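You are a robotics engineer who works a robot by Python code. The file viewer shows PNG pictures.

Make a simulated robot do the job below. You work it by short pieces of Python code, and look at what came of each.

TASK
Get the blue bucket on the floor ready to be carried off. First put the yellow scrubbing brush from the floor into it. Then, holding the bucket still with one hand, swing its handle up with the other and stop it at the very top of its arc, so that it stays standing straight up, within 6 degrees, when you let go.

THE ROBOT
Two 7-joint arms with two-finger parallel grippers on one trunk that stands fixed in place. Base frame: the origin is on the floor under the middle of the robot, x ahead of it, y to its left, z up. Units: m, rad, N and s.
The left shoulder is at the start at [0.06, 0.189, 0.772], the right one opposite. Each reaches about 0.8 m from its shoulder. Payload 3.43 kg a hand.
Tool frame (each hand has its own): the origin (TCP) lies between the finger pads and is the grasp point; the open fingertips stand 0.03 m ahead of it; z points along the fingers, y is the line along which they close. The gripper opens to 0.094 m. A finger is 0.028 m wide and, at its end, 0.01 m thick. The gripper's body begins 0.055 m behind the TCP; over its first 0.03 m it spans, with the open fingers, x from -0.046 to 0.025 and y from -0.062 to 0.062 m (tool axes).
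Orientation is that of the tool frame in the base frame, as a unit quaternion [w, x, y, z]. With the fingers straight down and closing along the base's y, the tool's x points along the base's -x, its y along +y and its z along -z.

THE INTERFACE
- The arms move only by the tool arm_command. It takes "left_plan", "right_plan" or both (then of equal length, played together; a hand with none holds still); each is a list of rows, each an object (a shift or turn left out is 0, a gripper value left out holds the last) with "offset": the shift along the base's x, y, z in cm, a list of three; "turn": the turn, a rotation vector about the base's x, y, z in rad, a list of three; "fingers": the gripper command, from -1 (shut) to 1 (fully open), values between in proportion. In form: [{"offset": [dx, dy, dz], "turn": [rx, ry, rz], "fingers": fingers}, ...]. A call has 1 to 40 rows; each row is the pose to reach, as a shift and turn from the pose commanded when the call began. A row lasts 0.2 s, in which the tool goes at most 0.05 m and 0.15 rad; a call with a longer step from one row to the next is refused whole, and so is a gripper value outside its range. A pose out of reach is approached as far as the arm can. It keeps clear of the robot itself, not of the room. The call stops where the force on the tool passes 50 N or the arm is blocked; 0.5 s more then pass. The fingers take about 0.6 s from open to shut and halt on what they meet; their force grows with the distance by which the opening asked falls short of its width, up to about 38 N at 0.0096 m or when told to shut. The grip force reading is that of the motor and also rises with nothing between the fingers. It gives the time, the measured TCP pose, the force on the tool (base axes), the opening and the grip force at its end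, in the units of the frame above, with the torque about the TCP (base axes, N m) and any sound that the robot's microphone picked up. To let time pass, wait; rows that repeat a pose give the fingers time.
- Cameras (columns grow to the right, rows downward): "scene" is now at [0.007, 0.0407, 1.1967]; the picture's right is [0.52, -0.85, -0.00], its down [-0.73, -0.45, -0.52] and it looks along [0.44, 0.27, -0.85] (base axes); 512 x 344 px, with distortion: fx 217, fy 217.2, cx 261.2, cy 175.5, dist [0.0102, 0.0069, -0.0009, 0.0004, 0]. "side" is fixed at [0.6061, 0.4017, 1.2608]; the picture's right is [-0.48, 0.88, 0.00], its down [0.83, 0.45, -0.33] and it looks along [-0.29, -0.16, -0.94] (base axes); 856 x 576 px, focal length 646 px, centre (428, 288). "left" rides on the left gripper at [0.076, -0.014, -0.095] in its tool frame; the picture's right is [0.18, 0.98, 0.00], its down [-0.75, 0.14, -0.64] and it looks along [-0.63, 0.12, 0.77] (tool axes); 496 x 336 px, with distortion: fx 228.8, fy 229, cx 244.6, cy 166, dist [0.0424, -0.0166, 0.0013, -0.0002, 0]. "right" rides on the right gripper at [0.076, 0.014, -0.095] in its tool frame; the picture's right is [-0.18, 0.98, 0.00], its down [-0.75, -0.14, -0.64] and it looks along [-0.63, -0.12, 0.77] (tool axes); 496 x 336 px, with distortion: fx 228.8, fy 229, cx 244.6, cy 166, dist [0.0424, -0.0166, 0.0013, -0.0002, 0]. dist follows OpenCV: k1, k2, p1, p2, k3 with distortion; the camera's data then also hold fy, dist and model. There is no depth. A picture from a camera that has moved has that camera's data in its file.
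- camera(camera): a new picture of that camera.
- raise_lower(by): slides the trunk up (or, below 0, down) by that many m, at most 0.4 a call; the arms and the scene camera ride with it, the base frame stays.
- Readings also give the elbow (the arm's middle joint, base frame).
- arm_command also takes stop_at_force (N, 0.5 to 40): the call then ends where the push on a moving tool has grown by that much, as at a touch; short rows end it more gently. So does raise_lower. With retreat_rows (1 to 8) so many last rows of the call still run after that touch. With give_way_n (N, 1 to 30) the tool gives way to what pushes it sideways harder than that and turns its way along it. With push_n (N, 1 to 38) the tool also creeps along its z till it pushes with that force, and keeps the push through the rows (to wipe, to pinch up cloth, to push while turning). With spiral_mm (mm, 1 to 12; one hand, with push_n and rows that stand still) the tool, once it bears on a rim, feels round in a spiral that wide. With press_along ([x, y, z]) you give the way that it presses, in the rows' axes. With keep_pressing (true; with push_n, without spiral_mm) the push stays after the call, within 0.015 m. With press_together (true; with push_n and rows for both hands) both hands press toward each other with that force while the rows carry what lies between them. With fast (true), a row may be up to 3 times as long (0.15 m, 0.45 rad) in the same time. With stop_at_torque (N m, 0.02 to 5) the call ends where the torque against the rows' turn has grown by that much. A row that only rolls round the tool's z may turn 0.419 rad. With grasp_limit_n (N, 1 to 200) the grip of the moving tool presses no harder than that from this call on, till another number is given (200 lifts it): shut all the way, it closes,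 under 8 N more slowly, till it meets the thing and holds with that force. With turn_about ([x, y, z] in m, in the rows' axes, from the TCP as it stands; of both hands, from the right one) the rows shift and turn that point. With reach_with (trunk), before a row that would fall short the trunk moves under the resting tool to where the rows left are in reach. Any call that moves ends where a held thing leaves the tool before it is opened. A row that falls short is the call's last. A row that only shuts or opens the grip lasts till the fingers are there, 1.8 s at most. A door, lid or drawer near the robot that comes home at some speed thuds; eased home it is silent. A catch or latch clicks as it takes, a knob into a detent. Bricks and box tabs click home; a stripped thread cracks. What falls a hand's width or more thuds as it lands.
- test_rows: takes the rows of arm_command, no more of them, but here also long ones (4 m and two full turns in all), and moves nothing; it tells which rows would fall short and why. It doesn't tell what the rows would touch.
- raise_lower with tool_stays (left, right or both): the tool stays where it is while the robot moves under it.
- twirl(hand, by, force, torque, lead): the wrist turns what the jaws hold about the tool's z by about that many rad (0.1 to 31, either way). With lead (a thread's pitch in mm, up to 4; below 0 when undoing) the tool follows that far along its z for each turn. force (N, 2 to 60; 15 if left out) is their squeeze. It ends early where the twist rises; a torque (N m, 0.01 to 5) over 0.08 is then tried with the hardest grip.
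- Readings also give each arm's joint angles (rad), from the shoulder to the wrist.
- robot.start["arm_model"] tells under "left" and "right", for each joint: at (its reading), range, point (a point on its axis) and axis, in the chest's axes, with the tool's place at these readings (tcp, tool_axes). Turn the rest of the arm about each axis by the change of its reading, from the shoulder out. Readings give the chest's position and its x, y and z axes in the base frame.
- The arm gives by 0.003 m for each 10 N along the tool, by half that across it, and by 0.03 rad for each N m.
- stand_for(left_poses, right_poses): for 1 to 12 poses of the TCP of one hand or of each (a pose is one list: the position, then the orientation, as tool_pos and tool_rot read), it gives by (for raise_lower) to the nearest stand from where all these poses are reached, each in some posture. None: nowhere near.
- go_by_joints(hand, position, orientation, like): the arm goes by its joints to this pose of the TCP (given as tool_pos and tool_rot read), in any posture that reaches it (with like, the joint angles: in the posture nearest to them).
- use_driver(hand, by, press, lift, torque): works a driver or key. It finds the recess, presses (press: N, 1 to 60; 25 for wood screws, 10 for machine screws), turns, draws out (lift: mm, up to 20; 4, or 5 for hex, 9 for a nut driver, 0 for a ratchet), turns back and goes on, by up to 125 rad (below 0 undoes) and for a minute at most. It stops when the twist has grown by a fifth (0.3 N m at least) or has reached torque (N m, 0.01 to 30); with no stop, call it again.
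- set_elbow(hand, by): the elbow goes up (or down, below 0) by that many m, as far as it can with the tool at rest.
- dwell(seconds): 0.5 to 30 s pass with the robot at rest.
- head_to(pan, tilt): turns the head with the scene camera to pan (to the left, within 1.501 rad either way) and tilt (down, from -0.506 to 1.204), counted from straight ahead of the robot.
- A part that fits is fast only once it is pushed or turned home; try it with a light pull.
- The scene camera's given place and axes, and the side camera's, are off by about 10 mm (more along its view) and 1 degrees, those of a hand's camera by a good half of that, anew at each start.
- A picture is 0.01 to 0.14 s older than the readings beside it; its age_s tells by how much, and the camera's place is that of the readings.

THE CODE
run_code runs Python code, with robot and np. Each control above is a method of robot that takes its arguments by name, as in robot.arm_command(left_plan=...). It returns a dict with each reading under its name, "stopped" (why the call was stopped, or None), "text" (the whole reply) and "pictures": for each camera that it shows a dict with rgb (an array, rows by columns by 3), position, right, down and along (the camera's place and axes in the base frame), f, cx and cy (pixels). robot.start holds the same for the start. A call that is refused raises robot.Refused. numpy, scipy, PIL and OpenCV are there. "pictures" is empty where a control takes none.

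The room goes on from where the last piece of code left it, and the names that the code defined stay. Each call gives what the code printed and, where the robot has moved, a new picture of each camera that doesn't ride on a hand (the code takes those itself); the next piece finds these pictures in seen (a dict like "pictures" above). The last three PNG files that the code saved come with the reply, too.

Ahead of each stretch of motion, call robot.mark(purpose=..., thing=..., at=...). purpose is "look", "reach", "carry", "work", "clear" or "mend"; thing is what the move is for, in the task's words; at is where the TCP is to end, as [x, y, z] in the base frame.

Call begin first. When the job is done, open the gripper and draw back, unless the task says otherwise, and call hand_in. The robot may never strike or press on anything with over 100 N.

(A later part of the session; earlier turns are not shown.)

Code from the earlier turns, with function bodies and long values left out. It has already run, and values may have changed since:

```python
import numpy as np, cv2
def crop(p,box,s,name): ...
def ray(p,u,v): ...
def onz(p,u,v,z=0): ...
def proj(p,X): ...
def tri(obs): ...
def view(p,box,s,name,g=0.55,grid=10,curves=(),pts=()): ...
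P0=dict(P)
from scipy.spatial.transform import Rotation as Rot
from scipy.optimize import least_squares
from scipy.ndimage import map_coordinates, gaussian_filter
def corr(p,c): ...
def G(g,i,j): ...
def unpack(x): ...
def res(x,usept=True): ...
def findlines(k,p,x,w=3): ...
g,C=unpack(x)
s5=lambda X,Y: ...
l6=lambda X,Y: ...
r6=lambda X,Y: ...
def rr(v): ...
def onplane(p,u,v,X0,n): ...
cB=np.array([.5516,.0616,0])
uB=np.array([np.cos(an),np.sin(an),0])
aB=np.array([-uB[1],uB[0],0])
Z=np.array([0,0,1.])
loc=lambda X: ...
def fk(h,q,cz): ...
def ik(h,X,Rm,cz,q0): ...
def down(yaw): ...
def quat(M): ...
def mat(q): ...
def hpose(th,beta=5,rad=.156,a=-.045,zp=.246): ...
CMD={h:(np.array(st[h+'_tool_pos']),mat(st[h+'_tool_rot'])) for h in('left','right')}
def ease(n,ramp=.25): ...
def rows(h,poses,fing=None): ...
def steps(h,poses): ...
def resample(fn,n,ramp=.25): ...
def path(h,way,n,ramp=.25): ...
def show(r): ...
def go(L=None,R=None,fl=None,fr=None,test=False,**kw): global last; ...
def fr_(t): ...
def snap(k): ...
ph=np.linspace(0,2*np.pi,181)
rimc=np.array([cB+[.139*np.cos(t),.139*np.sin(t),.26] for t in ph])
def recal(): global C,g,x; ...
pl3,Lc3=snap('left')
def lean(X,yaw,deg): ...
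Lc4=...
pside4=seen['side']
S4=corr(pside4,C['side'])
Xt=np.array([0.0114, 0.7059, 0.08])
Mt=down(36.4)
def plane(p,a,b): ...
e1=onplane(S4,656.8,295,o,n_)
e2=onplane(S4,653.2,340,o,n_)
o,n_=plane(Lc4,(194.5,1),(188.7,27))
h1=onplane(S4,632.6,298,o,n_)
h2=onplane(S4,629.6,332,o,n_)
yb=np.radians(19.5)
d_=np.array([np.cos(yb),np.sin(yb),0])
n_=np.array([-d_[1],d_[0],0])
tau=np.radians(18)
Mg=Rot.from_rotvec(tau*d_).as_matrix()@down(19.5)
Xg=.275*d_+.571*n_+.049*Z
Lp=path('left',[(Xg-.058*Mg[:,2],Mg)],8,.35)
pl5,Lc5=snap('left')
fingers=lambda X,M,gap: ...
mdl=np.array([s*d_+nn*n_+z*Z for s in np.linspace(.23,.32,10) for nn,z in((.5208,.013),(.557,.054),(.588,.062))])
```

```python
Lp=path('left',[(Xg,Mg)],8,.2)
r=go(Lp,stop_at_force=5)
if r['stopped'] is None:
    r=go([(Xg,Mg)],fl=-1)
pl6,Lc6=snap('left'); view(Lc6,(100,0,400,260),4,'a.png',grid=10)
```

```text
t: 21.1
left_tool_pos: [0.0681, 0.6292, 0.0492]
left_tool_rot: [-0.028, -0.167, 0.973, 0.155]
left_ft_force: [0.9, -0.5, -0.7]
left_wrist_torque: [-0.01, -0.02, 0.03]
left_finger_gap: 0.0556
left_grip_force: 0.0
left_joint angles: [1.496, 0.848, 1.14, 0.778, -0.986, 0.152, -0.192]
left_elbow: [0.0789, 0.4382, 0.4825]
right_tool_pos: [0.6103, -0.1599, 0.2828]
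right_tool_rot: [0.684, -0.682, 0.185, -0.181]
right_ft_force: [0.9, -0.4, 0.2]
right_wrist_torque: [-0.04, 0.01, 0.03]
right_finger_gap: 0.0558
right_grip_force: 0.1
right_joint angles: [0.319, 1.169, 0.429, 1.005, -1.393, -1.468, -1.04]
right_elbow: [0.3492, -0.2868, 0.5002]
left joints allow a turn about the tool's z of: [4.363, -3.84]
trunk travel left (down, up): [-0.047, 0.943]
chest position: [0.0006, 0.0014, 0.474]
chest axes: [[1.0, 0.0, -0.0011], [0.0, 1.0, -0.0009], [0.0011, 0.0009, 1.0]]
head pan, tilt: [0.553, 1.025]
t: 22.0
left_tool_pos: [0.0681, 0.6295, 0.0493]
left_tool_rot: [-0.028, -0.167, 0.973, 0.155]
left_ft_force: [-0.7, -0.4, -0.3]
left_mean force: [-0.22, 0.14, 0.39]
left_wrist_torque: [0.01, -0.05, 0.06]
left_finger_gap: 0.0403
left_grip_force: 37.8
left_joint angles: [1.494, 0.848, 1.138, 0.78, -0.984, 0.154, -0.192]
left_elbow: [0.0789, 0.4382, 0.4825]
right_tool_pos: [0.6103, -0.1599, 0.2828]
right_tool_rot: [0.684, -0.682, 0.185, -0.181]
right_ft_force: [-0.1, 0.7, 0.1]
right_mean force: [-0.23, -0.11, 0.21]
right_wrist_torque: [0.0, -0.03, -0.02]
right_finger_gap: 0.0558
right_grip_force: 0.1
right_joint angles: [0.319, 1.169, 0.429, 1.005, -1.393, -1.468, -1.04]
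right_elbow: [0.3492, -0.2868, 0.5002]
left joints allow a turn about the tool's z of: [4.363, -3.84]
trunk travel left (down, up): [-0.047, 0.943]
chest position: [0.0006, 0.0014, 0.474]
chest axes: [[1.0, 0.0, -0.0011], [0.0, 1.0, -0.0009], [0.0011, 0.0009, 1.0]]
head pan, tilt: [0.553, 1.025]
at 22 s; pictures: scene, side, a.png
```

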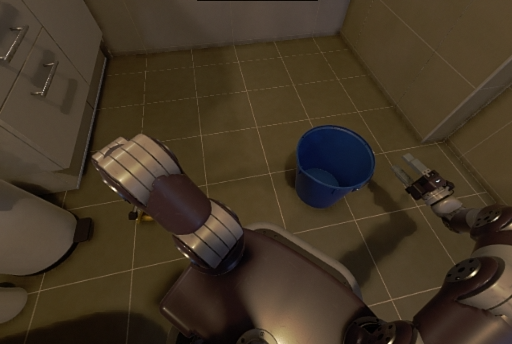

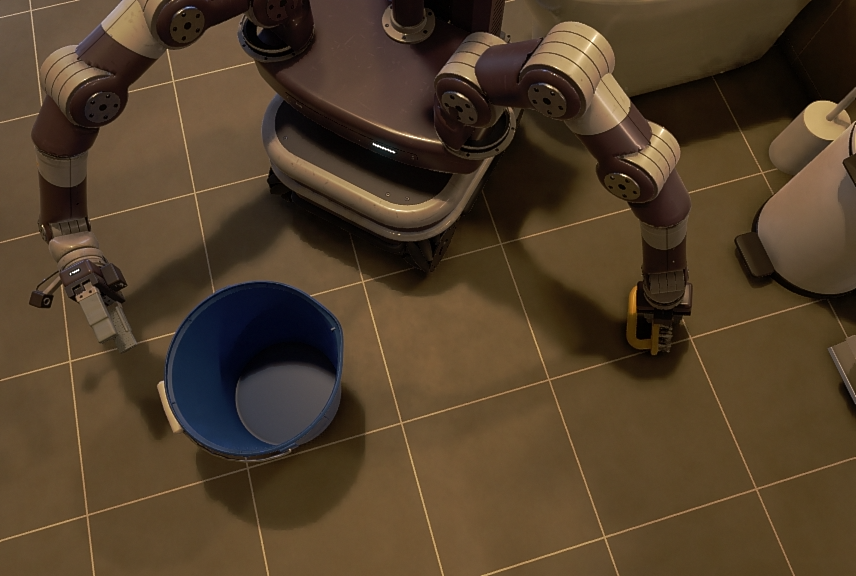

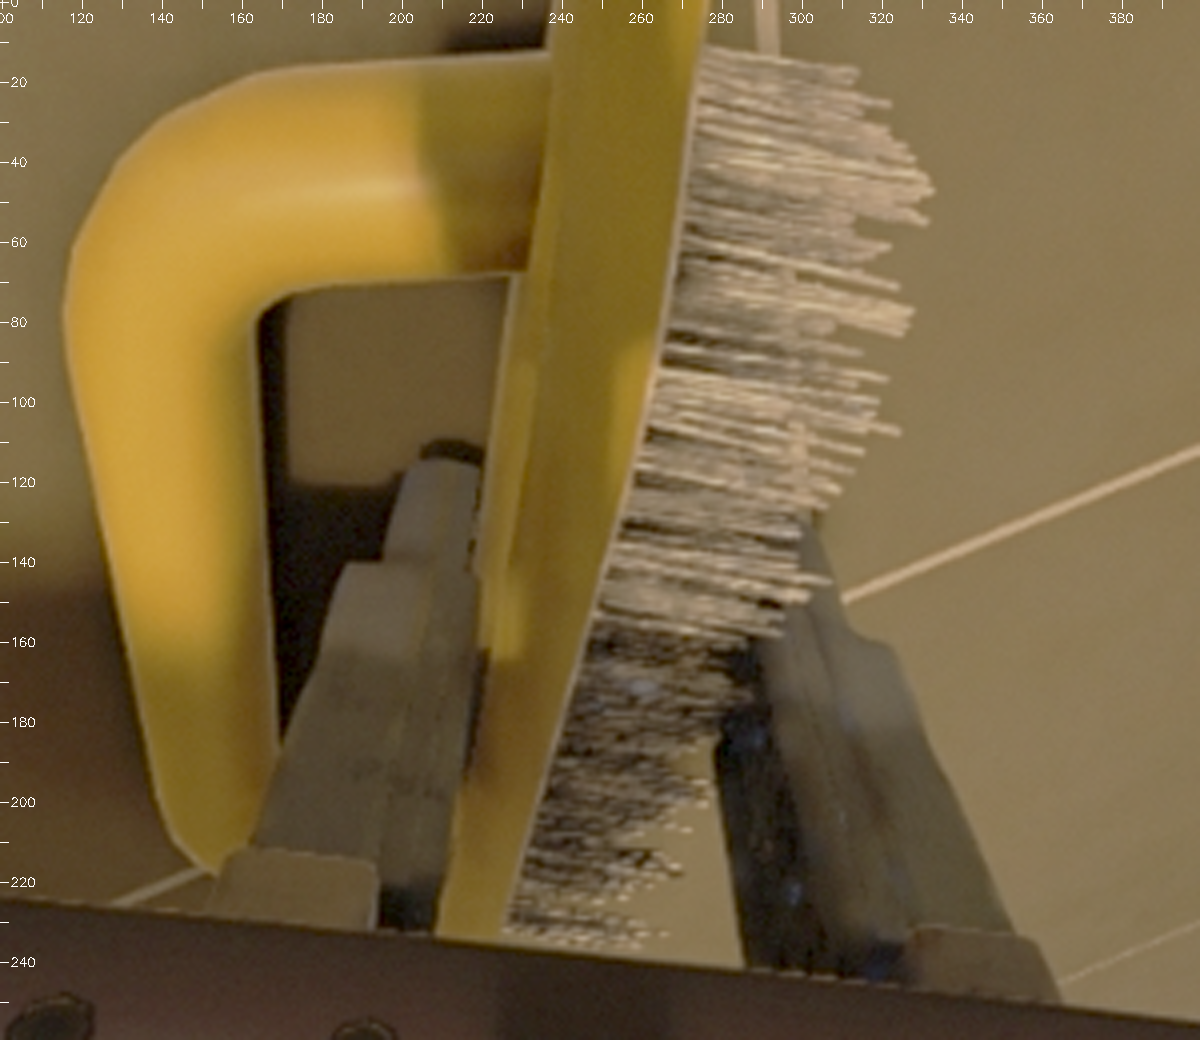

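```python
robot.mark(purpose='carry',thing='yellow scrubbing brush',at=[.552,.075,.055])
Lp=path('left',[(Xg+[.008,-.006,.04],Mg)],5,.4)
r=go(Lp)
pl7,Lc7=snap('left'); view(Lc7,(100,0,400,260),4,'a.png',grid=10)
```

```text
t: 23.3
left_tool_pos: [0.0771, 0.6245, 0.0894]
left_tool_rot: [-0.028, -0.168, 0.973, 0.155]
left_ft_force: [0.2, 0.0, -1.7]
left_wrist_torque: [0.01, -0.01, -0.02]
left_finger_gap: 0.0403
left_grip_force: 37.7
left_joint angles: [1.47, 0.677, 1.162, 0.918, -0.956, 0.166, -0.199]
left_elbow: [0.0838, 0.4313, 0.5224]
right_tool_pos: [0.6103, -0.1599, 0.2828]
right_tool_rot: [0.684, -0.682, 0.185, -0.181]
right_ft_force: [-0.1, 1.2, -0.1]
right_wrist_torque: [0.02, -0.02, -0.01]
right_finger_gap: 0.0558
right_grip_force: 0.1
right_joint angles: [0.319, 1.169, 0.429, 1.005, -1.393, -1.468, -1.04]
right_elbow: [0.3492, -0.2868, 0.5002]
left joints allow a turn about the tool's z of: [4.363, -3.84]
trunk travel left (down, up): [-0.047, 0.943]
chest position: [0.0007, 0.0014, 0.474]
chest axes: [[1.0, 0.0, -0.0012], [0.0, 1.0, -0.0009], [0.0012, 0.0009, 1.0]]
head pan, tilt: [0.553, 1.025]
at 23 s; pictures: scene, side, a.png
```

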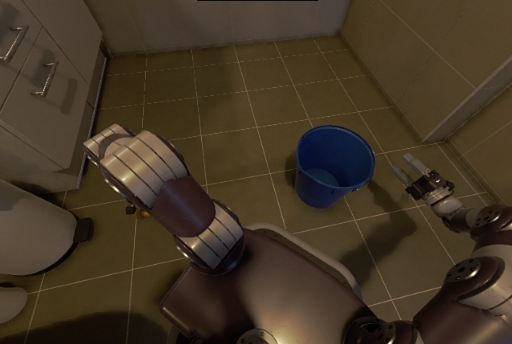

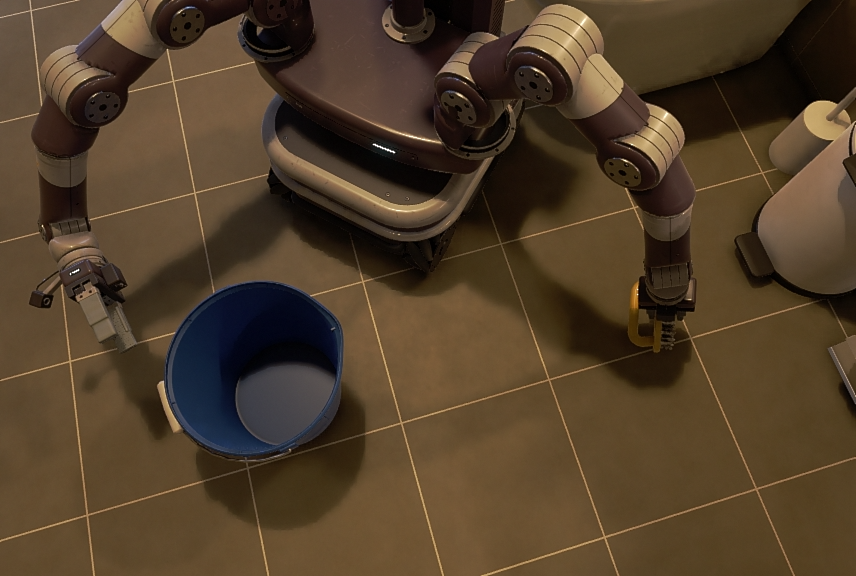

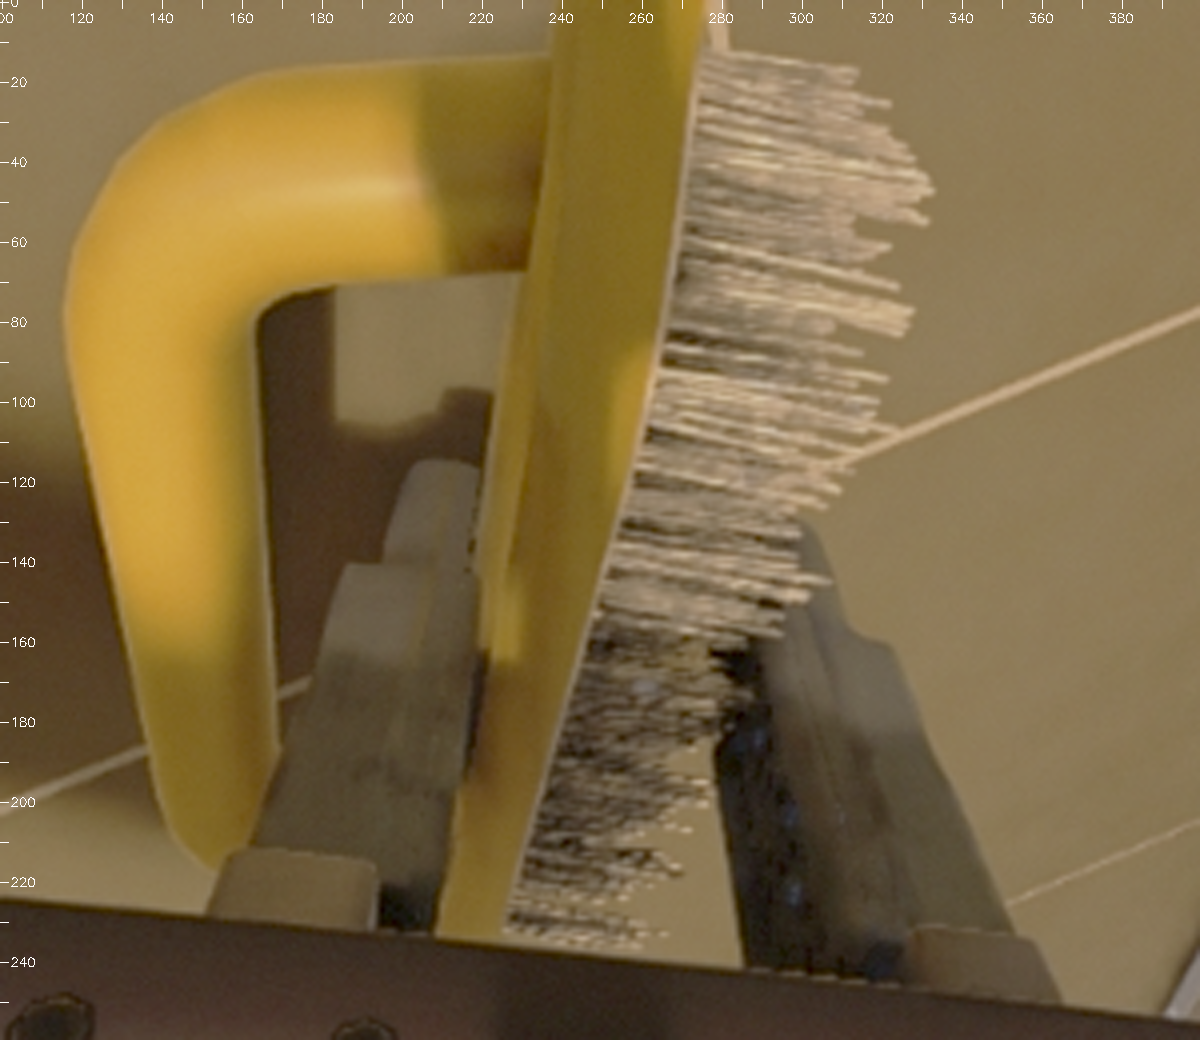

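```python
Sx=corr(seen['side'],C['side'])
Xr_=np.array(r['right_tool_pos']);Mr_=mat(r['right_tool_rot'])
for uv in[(28.5,304),(32,290),(47,309),(53,297)]: print('cam',Mr_.T@(onz(Sx,*uv,Xr_[2]-.004)-Xr_))
view(Sx,(15,230,150,365),8,'a.png',grid=5,pts=[Xr_,Xr_+Mr_@[.014,-.038,.03],Xr_+Mr_@[-.014,-.038,.03],Xr_+Mr_@[-.014,.028,.03],Xr_+Mr_@[.076,.014,-.095]])
bp=[(.089,-.014,.018,.006),(.075,.02,.03,0),(.06,.022,.046,0),(-.075,.022,.046,0),(-.077,-.02,.046,0),(-.045,-.05,.018,.02),(.045,-.05,.018,.02)]
hp=[(a,b,c,0) for a in(-.03,.025) for b in(-.062,.062) for c in(-.055,-.1)]+[(.085,-.016,-.105,.026),(0,0,-.205,.06)]
def clear(X,M,pts):
    o=[]
    for a,b,c,rad in pts:
        W=X+M@[a,b,c]; rr_=np.linalg.norm(W[:2]-cB[:2])
        o.append((.101+.03*W[2]/.26-rr_-rad) if W[2]<.26 else np.hypot(rr_-.135,W[2]-.26)-rad-.005)
    return np.array(o)
def tilt(yaw,t): return Rot.from_rotvec(np.radians(t)*np.array([np.cos(np.radians(yaw)),np.sin(np.radians(yaw)),0])).as_matrix()@down(yaw)
Mp=tilt(17,15); best=max(((min(clear(cB+[a,b,.055],Mp,bp+hp)),a,b) for a in np.arange(-.02,.02,.002) for b in np.arange(-.02,.04,.002))); print(best)
Xp=cB+[best[1],best[2],.055]; print(Xp,clear(Xp,Mp,bp+hp))
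Lp=path('left',[(np.array([.27,.54,.25]),lean(np.array([.27,.54,.25]),19,10)[1]),lean(np.array([.47,.29,.355]),18,8),lean(np.array([Xp[0],Xp[1]-.002,.335]),17,4)],28,.25)
print(steps('left',Lp),min(clear(X,M,bp).min() for X,M in Lp if X[2]>.31),[ (np.linalg.norm(X[:2]-cB[:2]).round(2),X[2].round(2)) for X,M in Lp][8:20])
go(Lp,test=True)
```

```text
cam [ 0.1016  0.0032 -0.1064]
cam [ 0.0886  0.0033 -0.1261]
cam [ 0.0792  0.0034 -0.083 ]
cam [ 0.0638  0.0035 -0.0972]
(np.float64(0.008818205854885321), np.float64(0.009999999999999974), np.float64(0.005999999999999978))
[0.5616 0.0676 0.055 ] [0.021  0.0342 0.0423 0.0094 0.0132 0.0143 0.0309 0.0292 0.024  0.0516 0.065  0.039  0.0326 0.065  0.0811 0.0088 0.0187]
(np.float64(0.0372), 0.0354466614752786) 0.03523994891698511 [(np.float64(0.58), np.float64(0.24)), (np.float64(0.55), np.float64(0.25)), (np.float64(0.52), np.float64(0.27)), (np.float64(0.48), np.float64(0.29)), (np.float64(0.45), np.float64(0.3)), (np.float64(0.42), np.float64(0.32)), (np.float64(0.38), np.float64(0.33)), (np.float64(0.35), np.float64(0.34)), (np.float64(0.31), np.float64(0.35)), (np.float64(0.28), np.float64(0.35)), (np.float64(0.24), np.float64(0.35)), (np.float64(0.2), np.float64(0.35))]
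every row is in reach
at 23 s; pictures: scene, side, a.png
```

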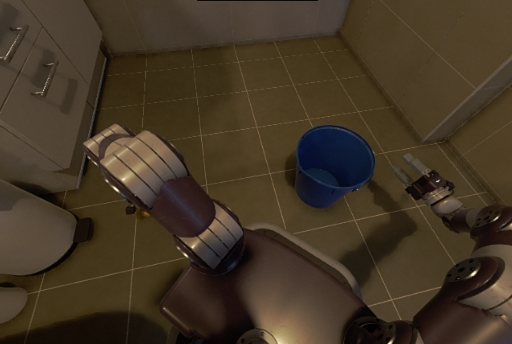

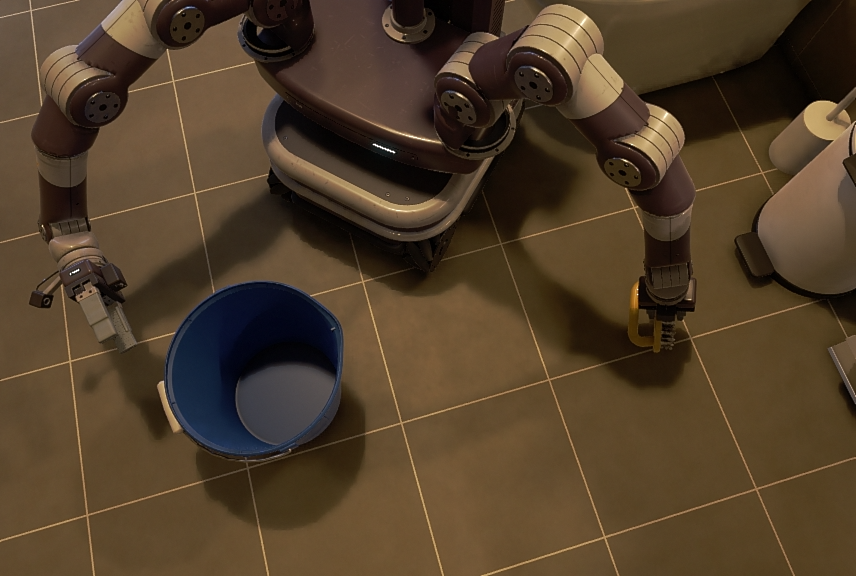

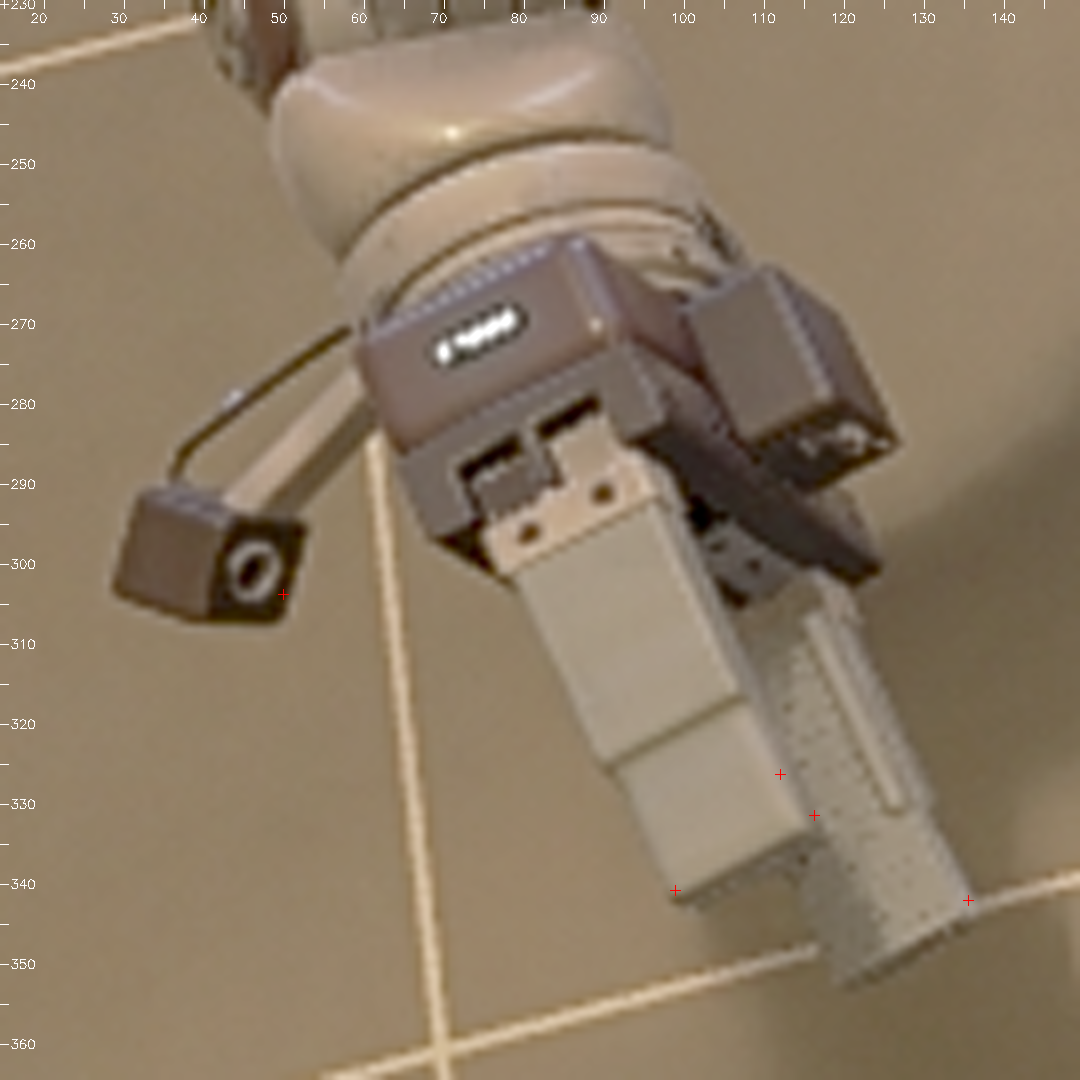

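```python
robot.mark(purpose='carry',thing='yellow scrubbing brush',at=list(Xp))
r=go(Lp)
pl8,Lc8=snap('left'); view(Lc8,(0,0,496,336),2,'a.png',grid=20,curves=[rimc])
Mp=tilt(17,13); best=max(((min(clear(cB+[a,b,.055],Mp,bp+hp)),a,b) for a in np.arange(-.02,.02,.001) for b in np.arange(-.02,.04,.001))); print(best)
Xp=cB+[best[1],best[2],.055]
Lp=path('left',[(Xp+[.002,.002,.13],tilt(17,7)),(Xp+.02*Z,Mp)],14,.35)
print(steps('left',Lp),[clear(X,M,bp+hp).min().round(3) for X,M in Lp]); go(Lp,test=True)
```

```text
t: 29.3
left_tool_pos: [0.5609, 0.0639, 0.3339]
left_tool_rot: [0.029, -0.146, 0.989, -0.011]
left_ft_force: [0.8, 0.3, -0.9]
left_wrist_torque: [0.0, 0.0, -0.02]
left_finger_gap: 0.0403
left_grip_force: 37.7
left_joint angles: [-0.243, 0.744, 0.188, 1.213, -0.002, 0.93, 0.536]
left_elbow: [0.3078, 0.128, 0.6596]
right_tool_pos: [0.6104, -0.1604, 0.2825]
right_tool_rot: [0.684, -0.682, 0.186, -0.182]
right_ft_force: [0.4, 0.1, 0.3]
right_wrist_torque: [0.0, 0.0, 0.02]
right_finger_gap: 0.0558
right_grip_force: 0.0
right_joint angles: [0.319, 1.166, 0.431, 1.009, -1.393, -1.47, -1.042]
right_elbow: [0.3476, -0.2849, 0.4987]
left joints allow a turn about the tool's z of: [3.491, -2.443]
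trunk travel left (down, up): [-0.047, 0.943]
chest position: [0.0014, -0.0004, 0.4738]
chest axes: [[1.0, 0.0, -0.0027], [0.0, 1.0, 0.0007], [0.0027, -0.0007, 1.0]]
head pan, tilt: [0.553, 1.025]
(np.float64(0.010188319355942915), np.float64(0.006000000000000023), np.float64(0.010000000000000026))
(np.float64(0.0249), 0.028636580923132614) [np.float64(0.047), np.float64(0.041), np.float64(0.039), np.float64(0.036), np.float64(0.032), np.float64(0.029), np.float64(0.026), np.float64(0.023), np.float64(0.02), np.float64(0.018), np.float64(0.015), np.float64(0.014), np.float64(0.013), np.float64(0.012)]
every row is in reach
at 29 s; pictures: scene, side, a.png
```

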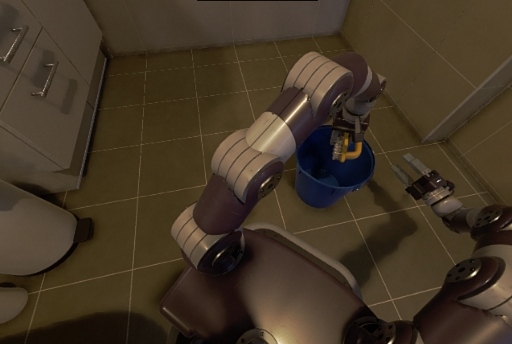

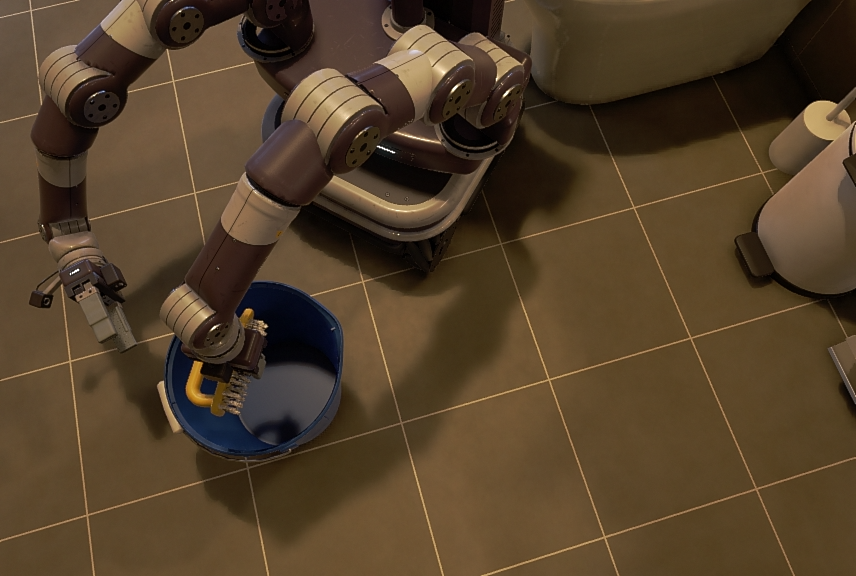

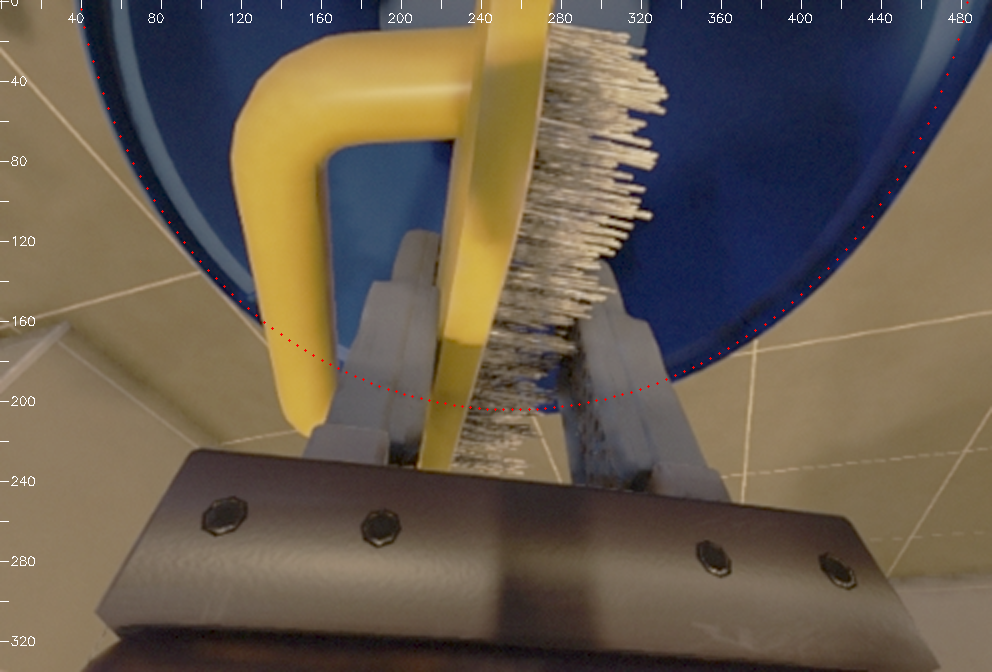

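```python
robot.mark(purpose='carry',thing='yellow scrubbing brush',at=list(Xp))
r=go(Lp)
if r['stopped'] is None:
    r=go(path('left',[(Xp-.008*Z,Mp)],8,.1),stop_at_force=2.5)
pl9,Lc9=snap('left'); view(Lc9,(0,0,496,336),2,'a.png',grid=20)
```

```text
t: 32.6
left_tool_pos: [0.5576, 0.0721, 0.0754]
left_tool_rot: [-0.017, -0.147, 0.983, 0.112]
left_ft_force: [-0.3, 0.1, -1.0]
left_wrist_torque: [0.02, -0.02, -0.02]
left_finger_gap: 0.0403
left_grip_force: 38.3
left_joint angles: [-0.305, 1.51, 0.131, 0.695, -0.23, 0.946, 0.75]
left_elbow: [0.3625, 0.0937, 0.4392]
right_tool_pos: [0.6104, -0.1604, 0.2826]
right_tool_rot: [0.684, -0.682, 0.185, -0.181]
right_ft_force: [-0.7, 0.8, 0.0]
right_wrist_torque: [0.02, 0.01, 0.03]
right_finger_gap: 0.0558
right_grip_force: 0.1
right_joint angles: [0.319, 1.166, 0.431, 1.009, -1.393, -1.47, -1.042]
right_elbow: [0.3476, -0.2849, 0.4987]
left joints allow a turn about the tool's z of: [3.665, -2.269]
trunk travel left (down, up): [-0.047, 0.943]
chest position: [0.0014, -0.0005, 0.4738]
chest axes: [[1.0, 0.0, -0.0028], [0.0, 1.0, 0.0008], [0.0028, -0.0008, 1.0]]
head pan, tilt: [0.553, 1.025]
t: 34.7
left_tool_pos: [0.5575, 0.0705, 0.0533]
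left_tool_rot: [-0.018, -0.146, 0.983, 0.112]
left_ft_force: [0.2, 0.4, -0.5]
left_wrist_torque: [0.02, 0.06, 0.02]
left_finger_gap: 0.0403
left_grip_force: 37.7
left_joint angles: [-0.307, 1.628, 0.079, 0.595, -0.223, 0.977, 0.742]
left_elbow: [0.357, 0.0965, 0.4098]
right_tool_pos: [0.6104, -0.1604, 0.2825]
right_tool_rot: [0.684, -0.682, 0.185, -0.181]
right_ft_force: [0.0, 0.6, 0.1]
right_wrist_torque: [0.0, 0.01, 0.01]
right_finger_gap: 0.0558
right_grip_force: 0.0
right_joint angles: [0.319, 1.166, 0.431, 1.009, -1.393, -1.47, -1.042]
right_elbow: [0.3476, -0.2849, 0.4987]
left joints allow a turn about the tool's z of: [3.665, -2.269]
trunk travel left (down, up): [-0.047, 0.943]
chest position: [0.0014, -0.0005, 0.4738]
chest axes: [[1.0, 0.0, -0.0027], [0.0, 1.0, 0.0009], [0.0027, -0.0009, 1.0]]
head pan, tilt: [0.553, 1.025]
stopped in row 8 (left hand): the force on the tool changed by as much as was asked; the commanded pose now lies on the row's line, as far along as the tool got
at 35 s; pictures: scene, side, a.png
```

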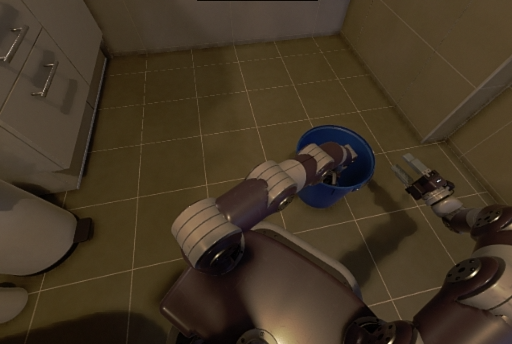

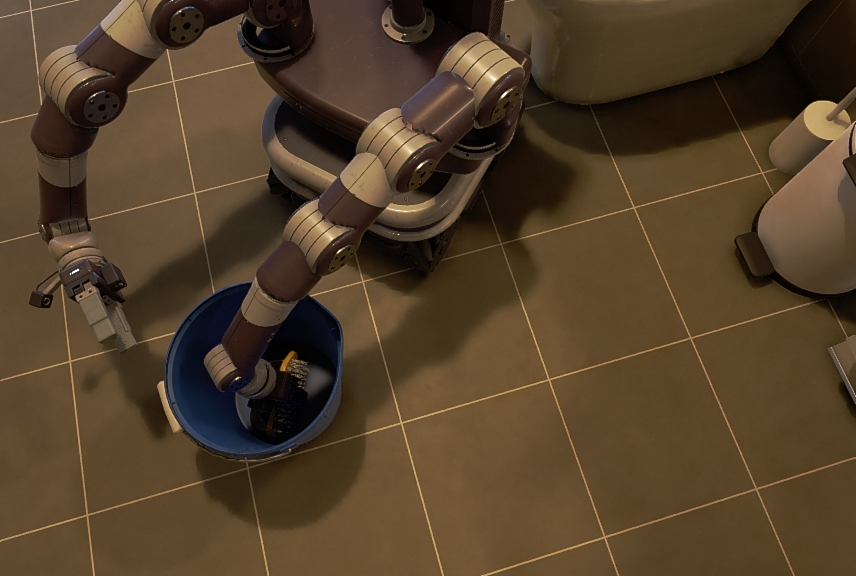

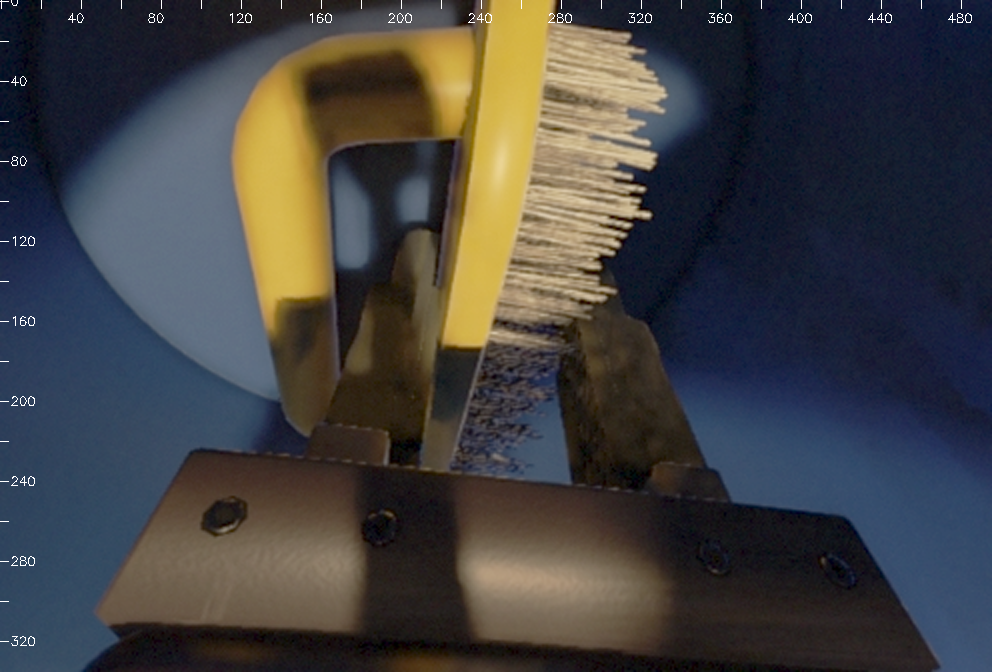

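```python
def blue(p):
    a=p['rgb'].astype(float)+2; return gaussian_filter(a[...,2]-a[...,0],.5)
def rimedge(q,azs,cz=.2565,R=.140):
    b=blue(q);out=[]
    for a in np.radians(azs):
        e=np.array([np.cos(a),np.sin(a),0]); u=proj(q,cB+R*e+cz*Z)[0]; t=proj(q,cB+R*np.array([np.cos(a+.01),np.sin(a+.01),0])+cz*Z)[0]-u
        t/=np.linalg.norm(t); nn=np.array([-t[1],t[0]])
        if nn@(proj(q,cB+(R+.005)*e+cz*Z)[0]-u)<0: nn=-nn
        if not(10<u[0]<b.shape[1]-10 and 10<u[1]<b.shape[0]-10): continue
        ts=np.arange(-8,8.01,.1); v=map_coordinates(b,[u[1]+ts*nn[1],u[0]+ts*nn[0]],order=1)
        if v[-1]>-15 or v[0]<3: continue
        i0=np.where(v>0)[0][-1]; th=(v[-1]+v[max(i0-12,0)])/2; i=np.where(v>th)[0][-1]; out.append((q,u+ts[i]*nn))
    return out
S=corr(pside4,C['side'])
ed=rimedge(S,list(range(172,225,4))+list(range(-110,-62,4))+list(range(0,40,4)))+rimedge(corr(P0['left'],C['left']),range(190,345,5))+rimedge(corr(P0['right'],C['right']),list(range(-110,-70,5))+list(range(20,110,5)))+rimedge(Lc8,list(range(-70,-15,4))+list(range(50,110,4)))
def rr(v): return np.array([np.linalg.norm(onz(p,*uv,v[2])[:2]-v[:2])-v[3] for p,uv in ed])
so=least_squares(rr,[.55,.06,.25,.14],loss='soft_l1',f_scale=.001); print('rim',so.x,len(ed),np.median(abs(so.fun)))
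cB=np.array([so.x[0],so.x[1],0])
n17=np.array([-np.sin(np.radians(17)),np.cos(np.radians(17)),0])
Mh=tilt(17,-7); Xh=cB+.136*n17+.258*Z
X0=CMD['left'][0]
Lp=path('left',[(X0+.045*(Z*np.cos(.27)-n17*np.sin(.27)),Mp),(np.array([.56,.068,.20]),tilt(17,3)),(np.array([.553,.10,.305]),tilt(17,-3)),(Xh-.055*Mh[:,2],Mh)],22,.3)
print(steps('left',Lp),[clear(X,M,hp+[(0,.04,.03,.005)]).min().round(3) for X,M in Lp]); go(Lp,test=True)
```

```text
rim [0.5524 0.0614 0.2626 0.1402] 107 0.0006263941372873505
(np.float64(0.0214), 0.03598385129123335) [np.float64(0.009), np.float64(0.008), np.float64(0.008), np.float64(0.008), np.float64(0.011), np.float64(0.016), np.float64(0.021), np.float64(0.025), np.float64(0.036), np.float64(0.051), np.float64(0.058), np.float64(0.066), np.float64(0.064), np.float64(0.058), np.float64(0.043), np.float64(0.025), np.float64(0.011), np.float64(0.009), np.float64(0.019), np.float64(0.028), np.float64(0.035), np.float64(0.037)]
every row is in reach
at 35 s; pictures: scene, side
```

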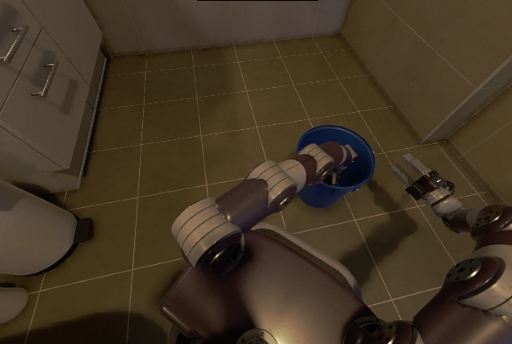

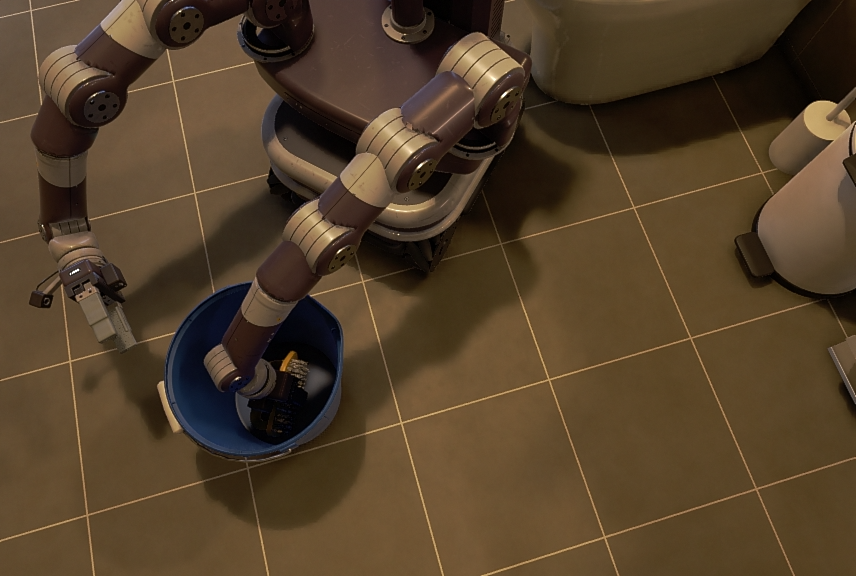

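```python
robot.mark(purpose='clear',thing='yellow scrubbing brush',at=list(Xh-.068*Mh[:,2]))
Lp=path('left',[(X0+.045*(Z*np.cos(.25)-n17*np.sin(.25)),Mp),(np.array([.56,.068,.20]),tilt(17,3)),(np.array([.55,.10,.315]),tilt(17,-3)),(Xh-.068*Mh[:,2],Mh)],22,.3)
t=robot.test_rows(left_plan=rows('left',Lp))['text']; print(t)
if t.startswith('every row'):
    r=go([CMD['left']]+Lp,fl=.2)
pl10,Lc10=snap('left')
rimc=np.array([cB+[.140*np.cos(t),.140*np.sin(t),.262] for t in ph])
view(Lc10,(0,0,496,336),3,'a.png',grid=20,curves=[rimc,fingers(Xh,Mh,.012)])
pr10,Rc10=snap('right'); view(Rc10,(240,40,350,130),10,'b.png',grid=5,g=.8,curves=[rimc])
```

```text
every row is in reach
t: 39.6
left_tool_pos: [0.5112, 0.2007, 0.3264]
left_tool_rot: [0.01, -0.146, 0.987, -0.06]
left_ft_force: [-0.2, 0.1, 0.7]
left_wrist_torque: [0.02, 0.0, 0.0]
left_finger_gap: 0.0561
left_grip_force: 0.1
left_joint angles: [0.079, 0.677, 0.017, 1.665, 0.173, 0.759, 0.093]
left_elbow: [0.2861, 0.2084, 0.6968]
right_tool_pos: [0.6104, -0.1603, 0.2827]
right_tool_rot: [0.684, -0.682, 0.185, -0.181]
right_ft_force: [-1.1, 0.2, 0.5]
right_wrist_torque: [-0.01, -0.03, 0.01]
right_finger_gap: 0.0558
right_grip_force: 0.0
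right_joint angles: [0.319, 1.164, 0.431, 1.011, -1.393, -1.47, -1.04]
right_elbow: [0.3476, -0.2849, 0.4987]
left joints allow a turn about the tool's z of: [2.967, -2.793]
trunk travel left (down, up): [-0.047, 0.943]
chest position: [0.0, -0.0008, 0.4738]
chest axes: [[1.0, 0.0, -0.0024], [0.0, 1.0, 0.0003], [0.0024, -0.0003, 1.0]]
head pan, tilt: [0.553, 1.025]
at 40 s; pictures: scene, side, a.png, b.png
```

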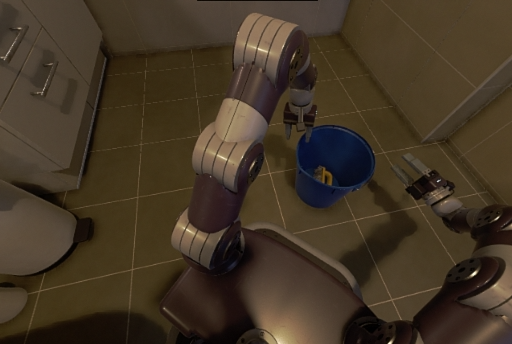

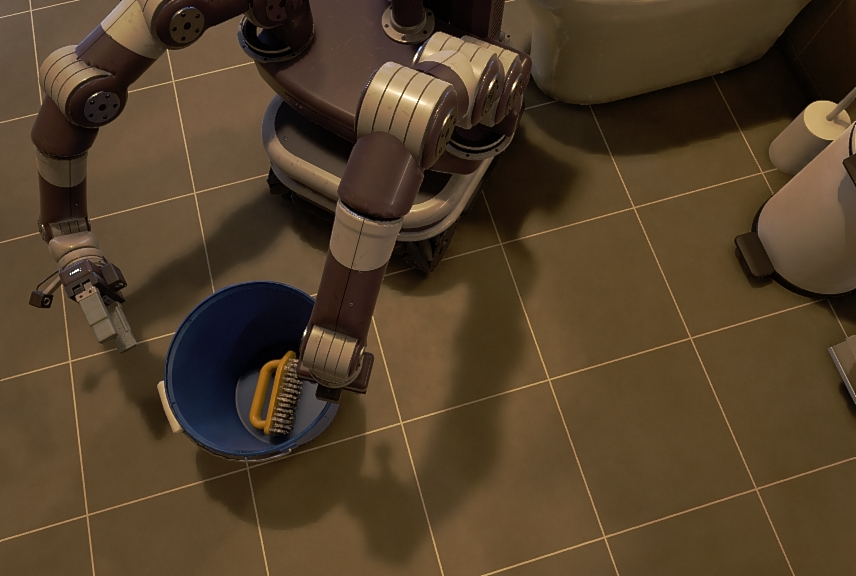

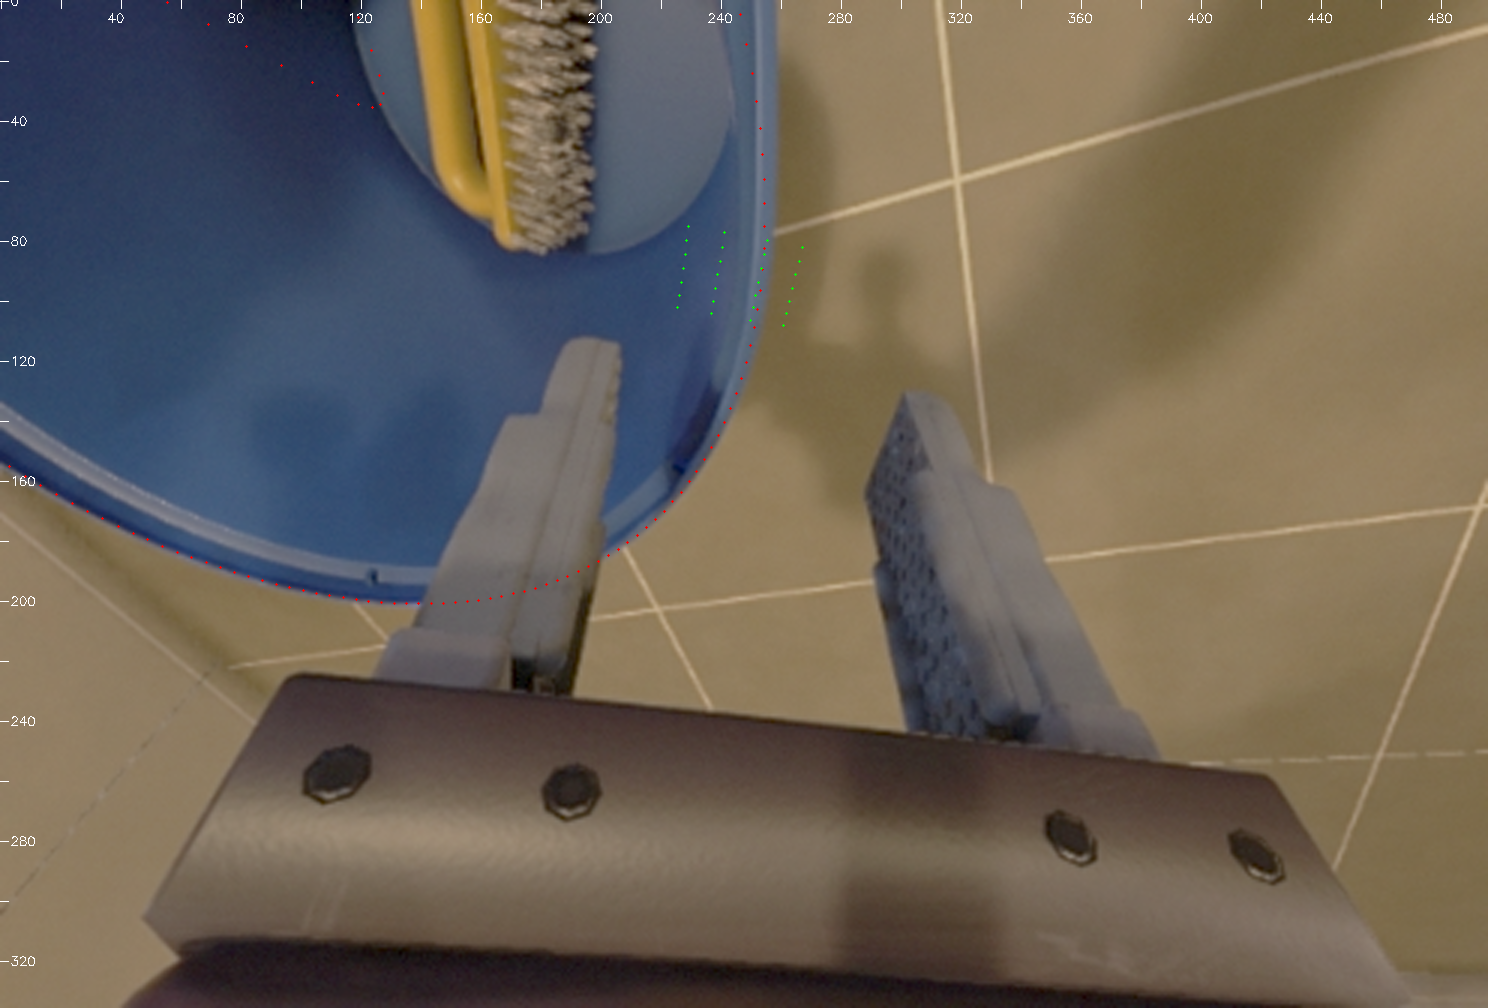

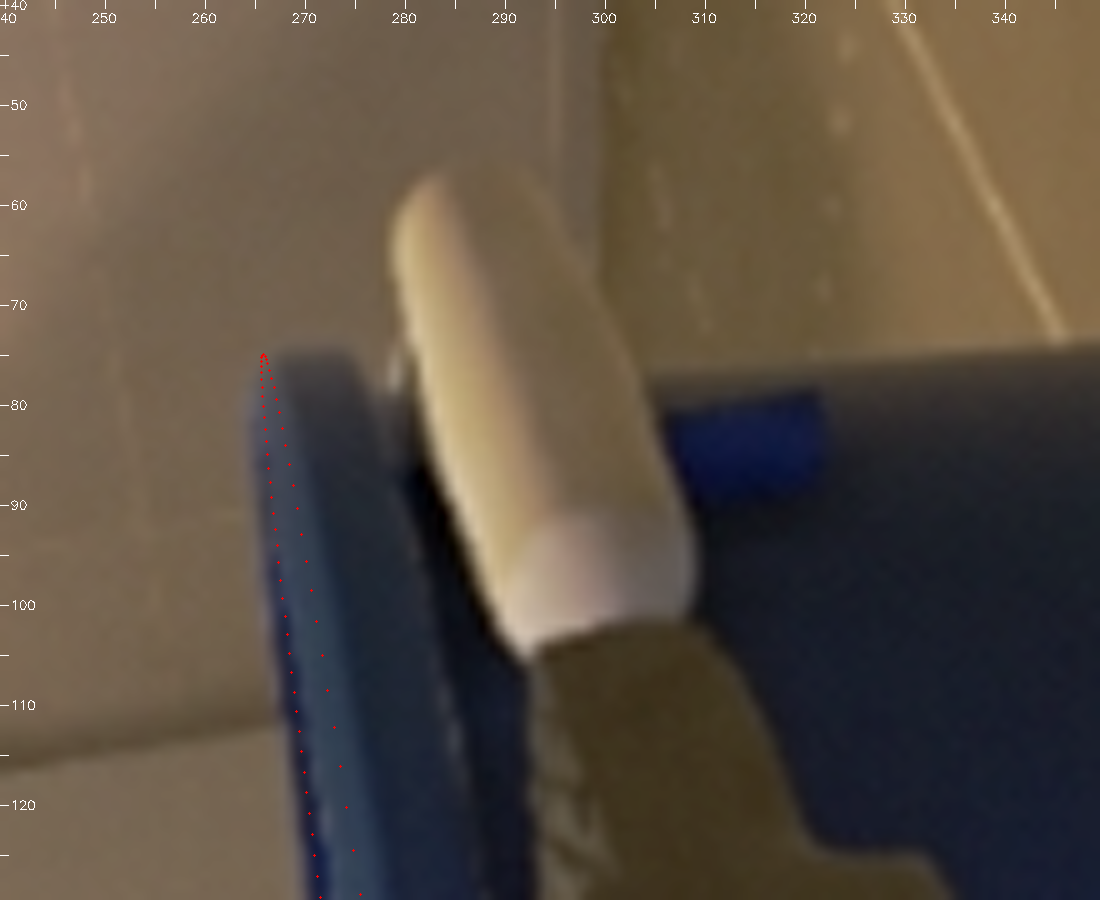

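```python
pside10=seen['side']; S=corr(pside10,C['side'])
for a,b in(((162.8,384),(299.5,100)),((177.7,430.5),(286.8,64.5))):
    X,e=tri([(S,*a),(Rc10,*b)]); print('sleeve end',loc(X),e)
print('dia',np.linalg.norm(onplane(Rc10,282.6,85,cB+.146*uB,uB)[2]-onplane(Rc10,304.5,81,cB+.146*uB,uB)[2]))
for u_ in(.135,.14,.145): print('rest',loc(onplane(Rc10,321,79,cB+u_*uB,uB)),loc(onplane(Rc10,320,89,cB+u_*uB,uB)))
def tang(p,u,v):
    o,d=ray(p,u,v); t=-((o-cB)[:2]@d[:2])/(d[:2]@d[:2]); X=o+t*d; return np.linalg.norm((X-cB)[:2]).round(4),X[2].round(4)
print('rim',tang(Rc10,266,75.5),tang(Rc10,274,74.3),'wall',tang(Rc10,310,76.5),tang(Rc10,345,74))
S0=corr(P0['side'],C['side']);L0=corr(P0['left'],C['left']);R0=corr(P0['right'],C['right'])
for o_ in([(S0,332.5,329),(L0,142.5,43)],[(S0,172.8,402.5),(L0,79.5,138),(R0,294.5,117)],[(S0,190,319),(L0,27.5,76.5),(R0,257,55)],[(R0,367.3,110),(Lc10,124,191.7)],[(R0,433,35.8),(Lc10,226,155.5)]):
    l=loc(tri(o_)[0]); print('rib',l,np.degrees(np.arctan2(l[1],l[0])).round(1),np.hypot(*l[:2]).round(4))
view(S,(235,425,315,475),14,'a.png',grid=5,g=.6,curves=[np.array([cB+a*aB+z*Z for a in(.14,.145,.15) for z in(.24,.245,.25)])])
Sc10=corr(seen['scene'],C['scene']); view(Sc10,(335,150,390,205),18,'b.png',grid=5,g=.5,curves=[rimc,np.array([cB-a*aB+z*Z for a in(.15,) for z in(.235,.24,.245,.25)])])
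```

```text
sleeve end [ 0.1447 -0.0424  0.2363] [array([ 0.5, -0.6]), array([-0.2, -1.3])]
sleeve end [0.1462 0.0379 0.2371] [array([ 0.9, -0.9]), array([-0.4, -1.7])]
dia 0.022128662312779157
rest [0.135  0.0056 0.2046] [ 0.135  -0.0148  0.2104]
rest [ 0.14   -0.004   0.2071] [ 0.14   -0.0236  0.2127]
rest [ 0.145  -0.0135  0.2096] [ 0.145  -0.0323  0.215 ]
rim (np.float64(0.1393), np.float64(0.2619)) (np.float64(0.1388), np.float64(0.2514)) wall (np.float64(0.1277), np.float64(0.2052)) (np.float64(0.1226), np.float64(0.1607))
rib [-0.1343 -0.0005  0.2546] -179.8 0.1343
rib [ 0.1352 -0.0002  0.2555] -0.1 0.1352
rib [ 0.0659 -0.1164  0.2558] -60.5 0.1338
rib [0.0676 0.118  0.2527] 60.2 0.136
rib [-0.0669  0.1193  0.2512] 119.3 0.1368
at 40 s; pictures: a.png, b.png
```

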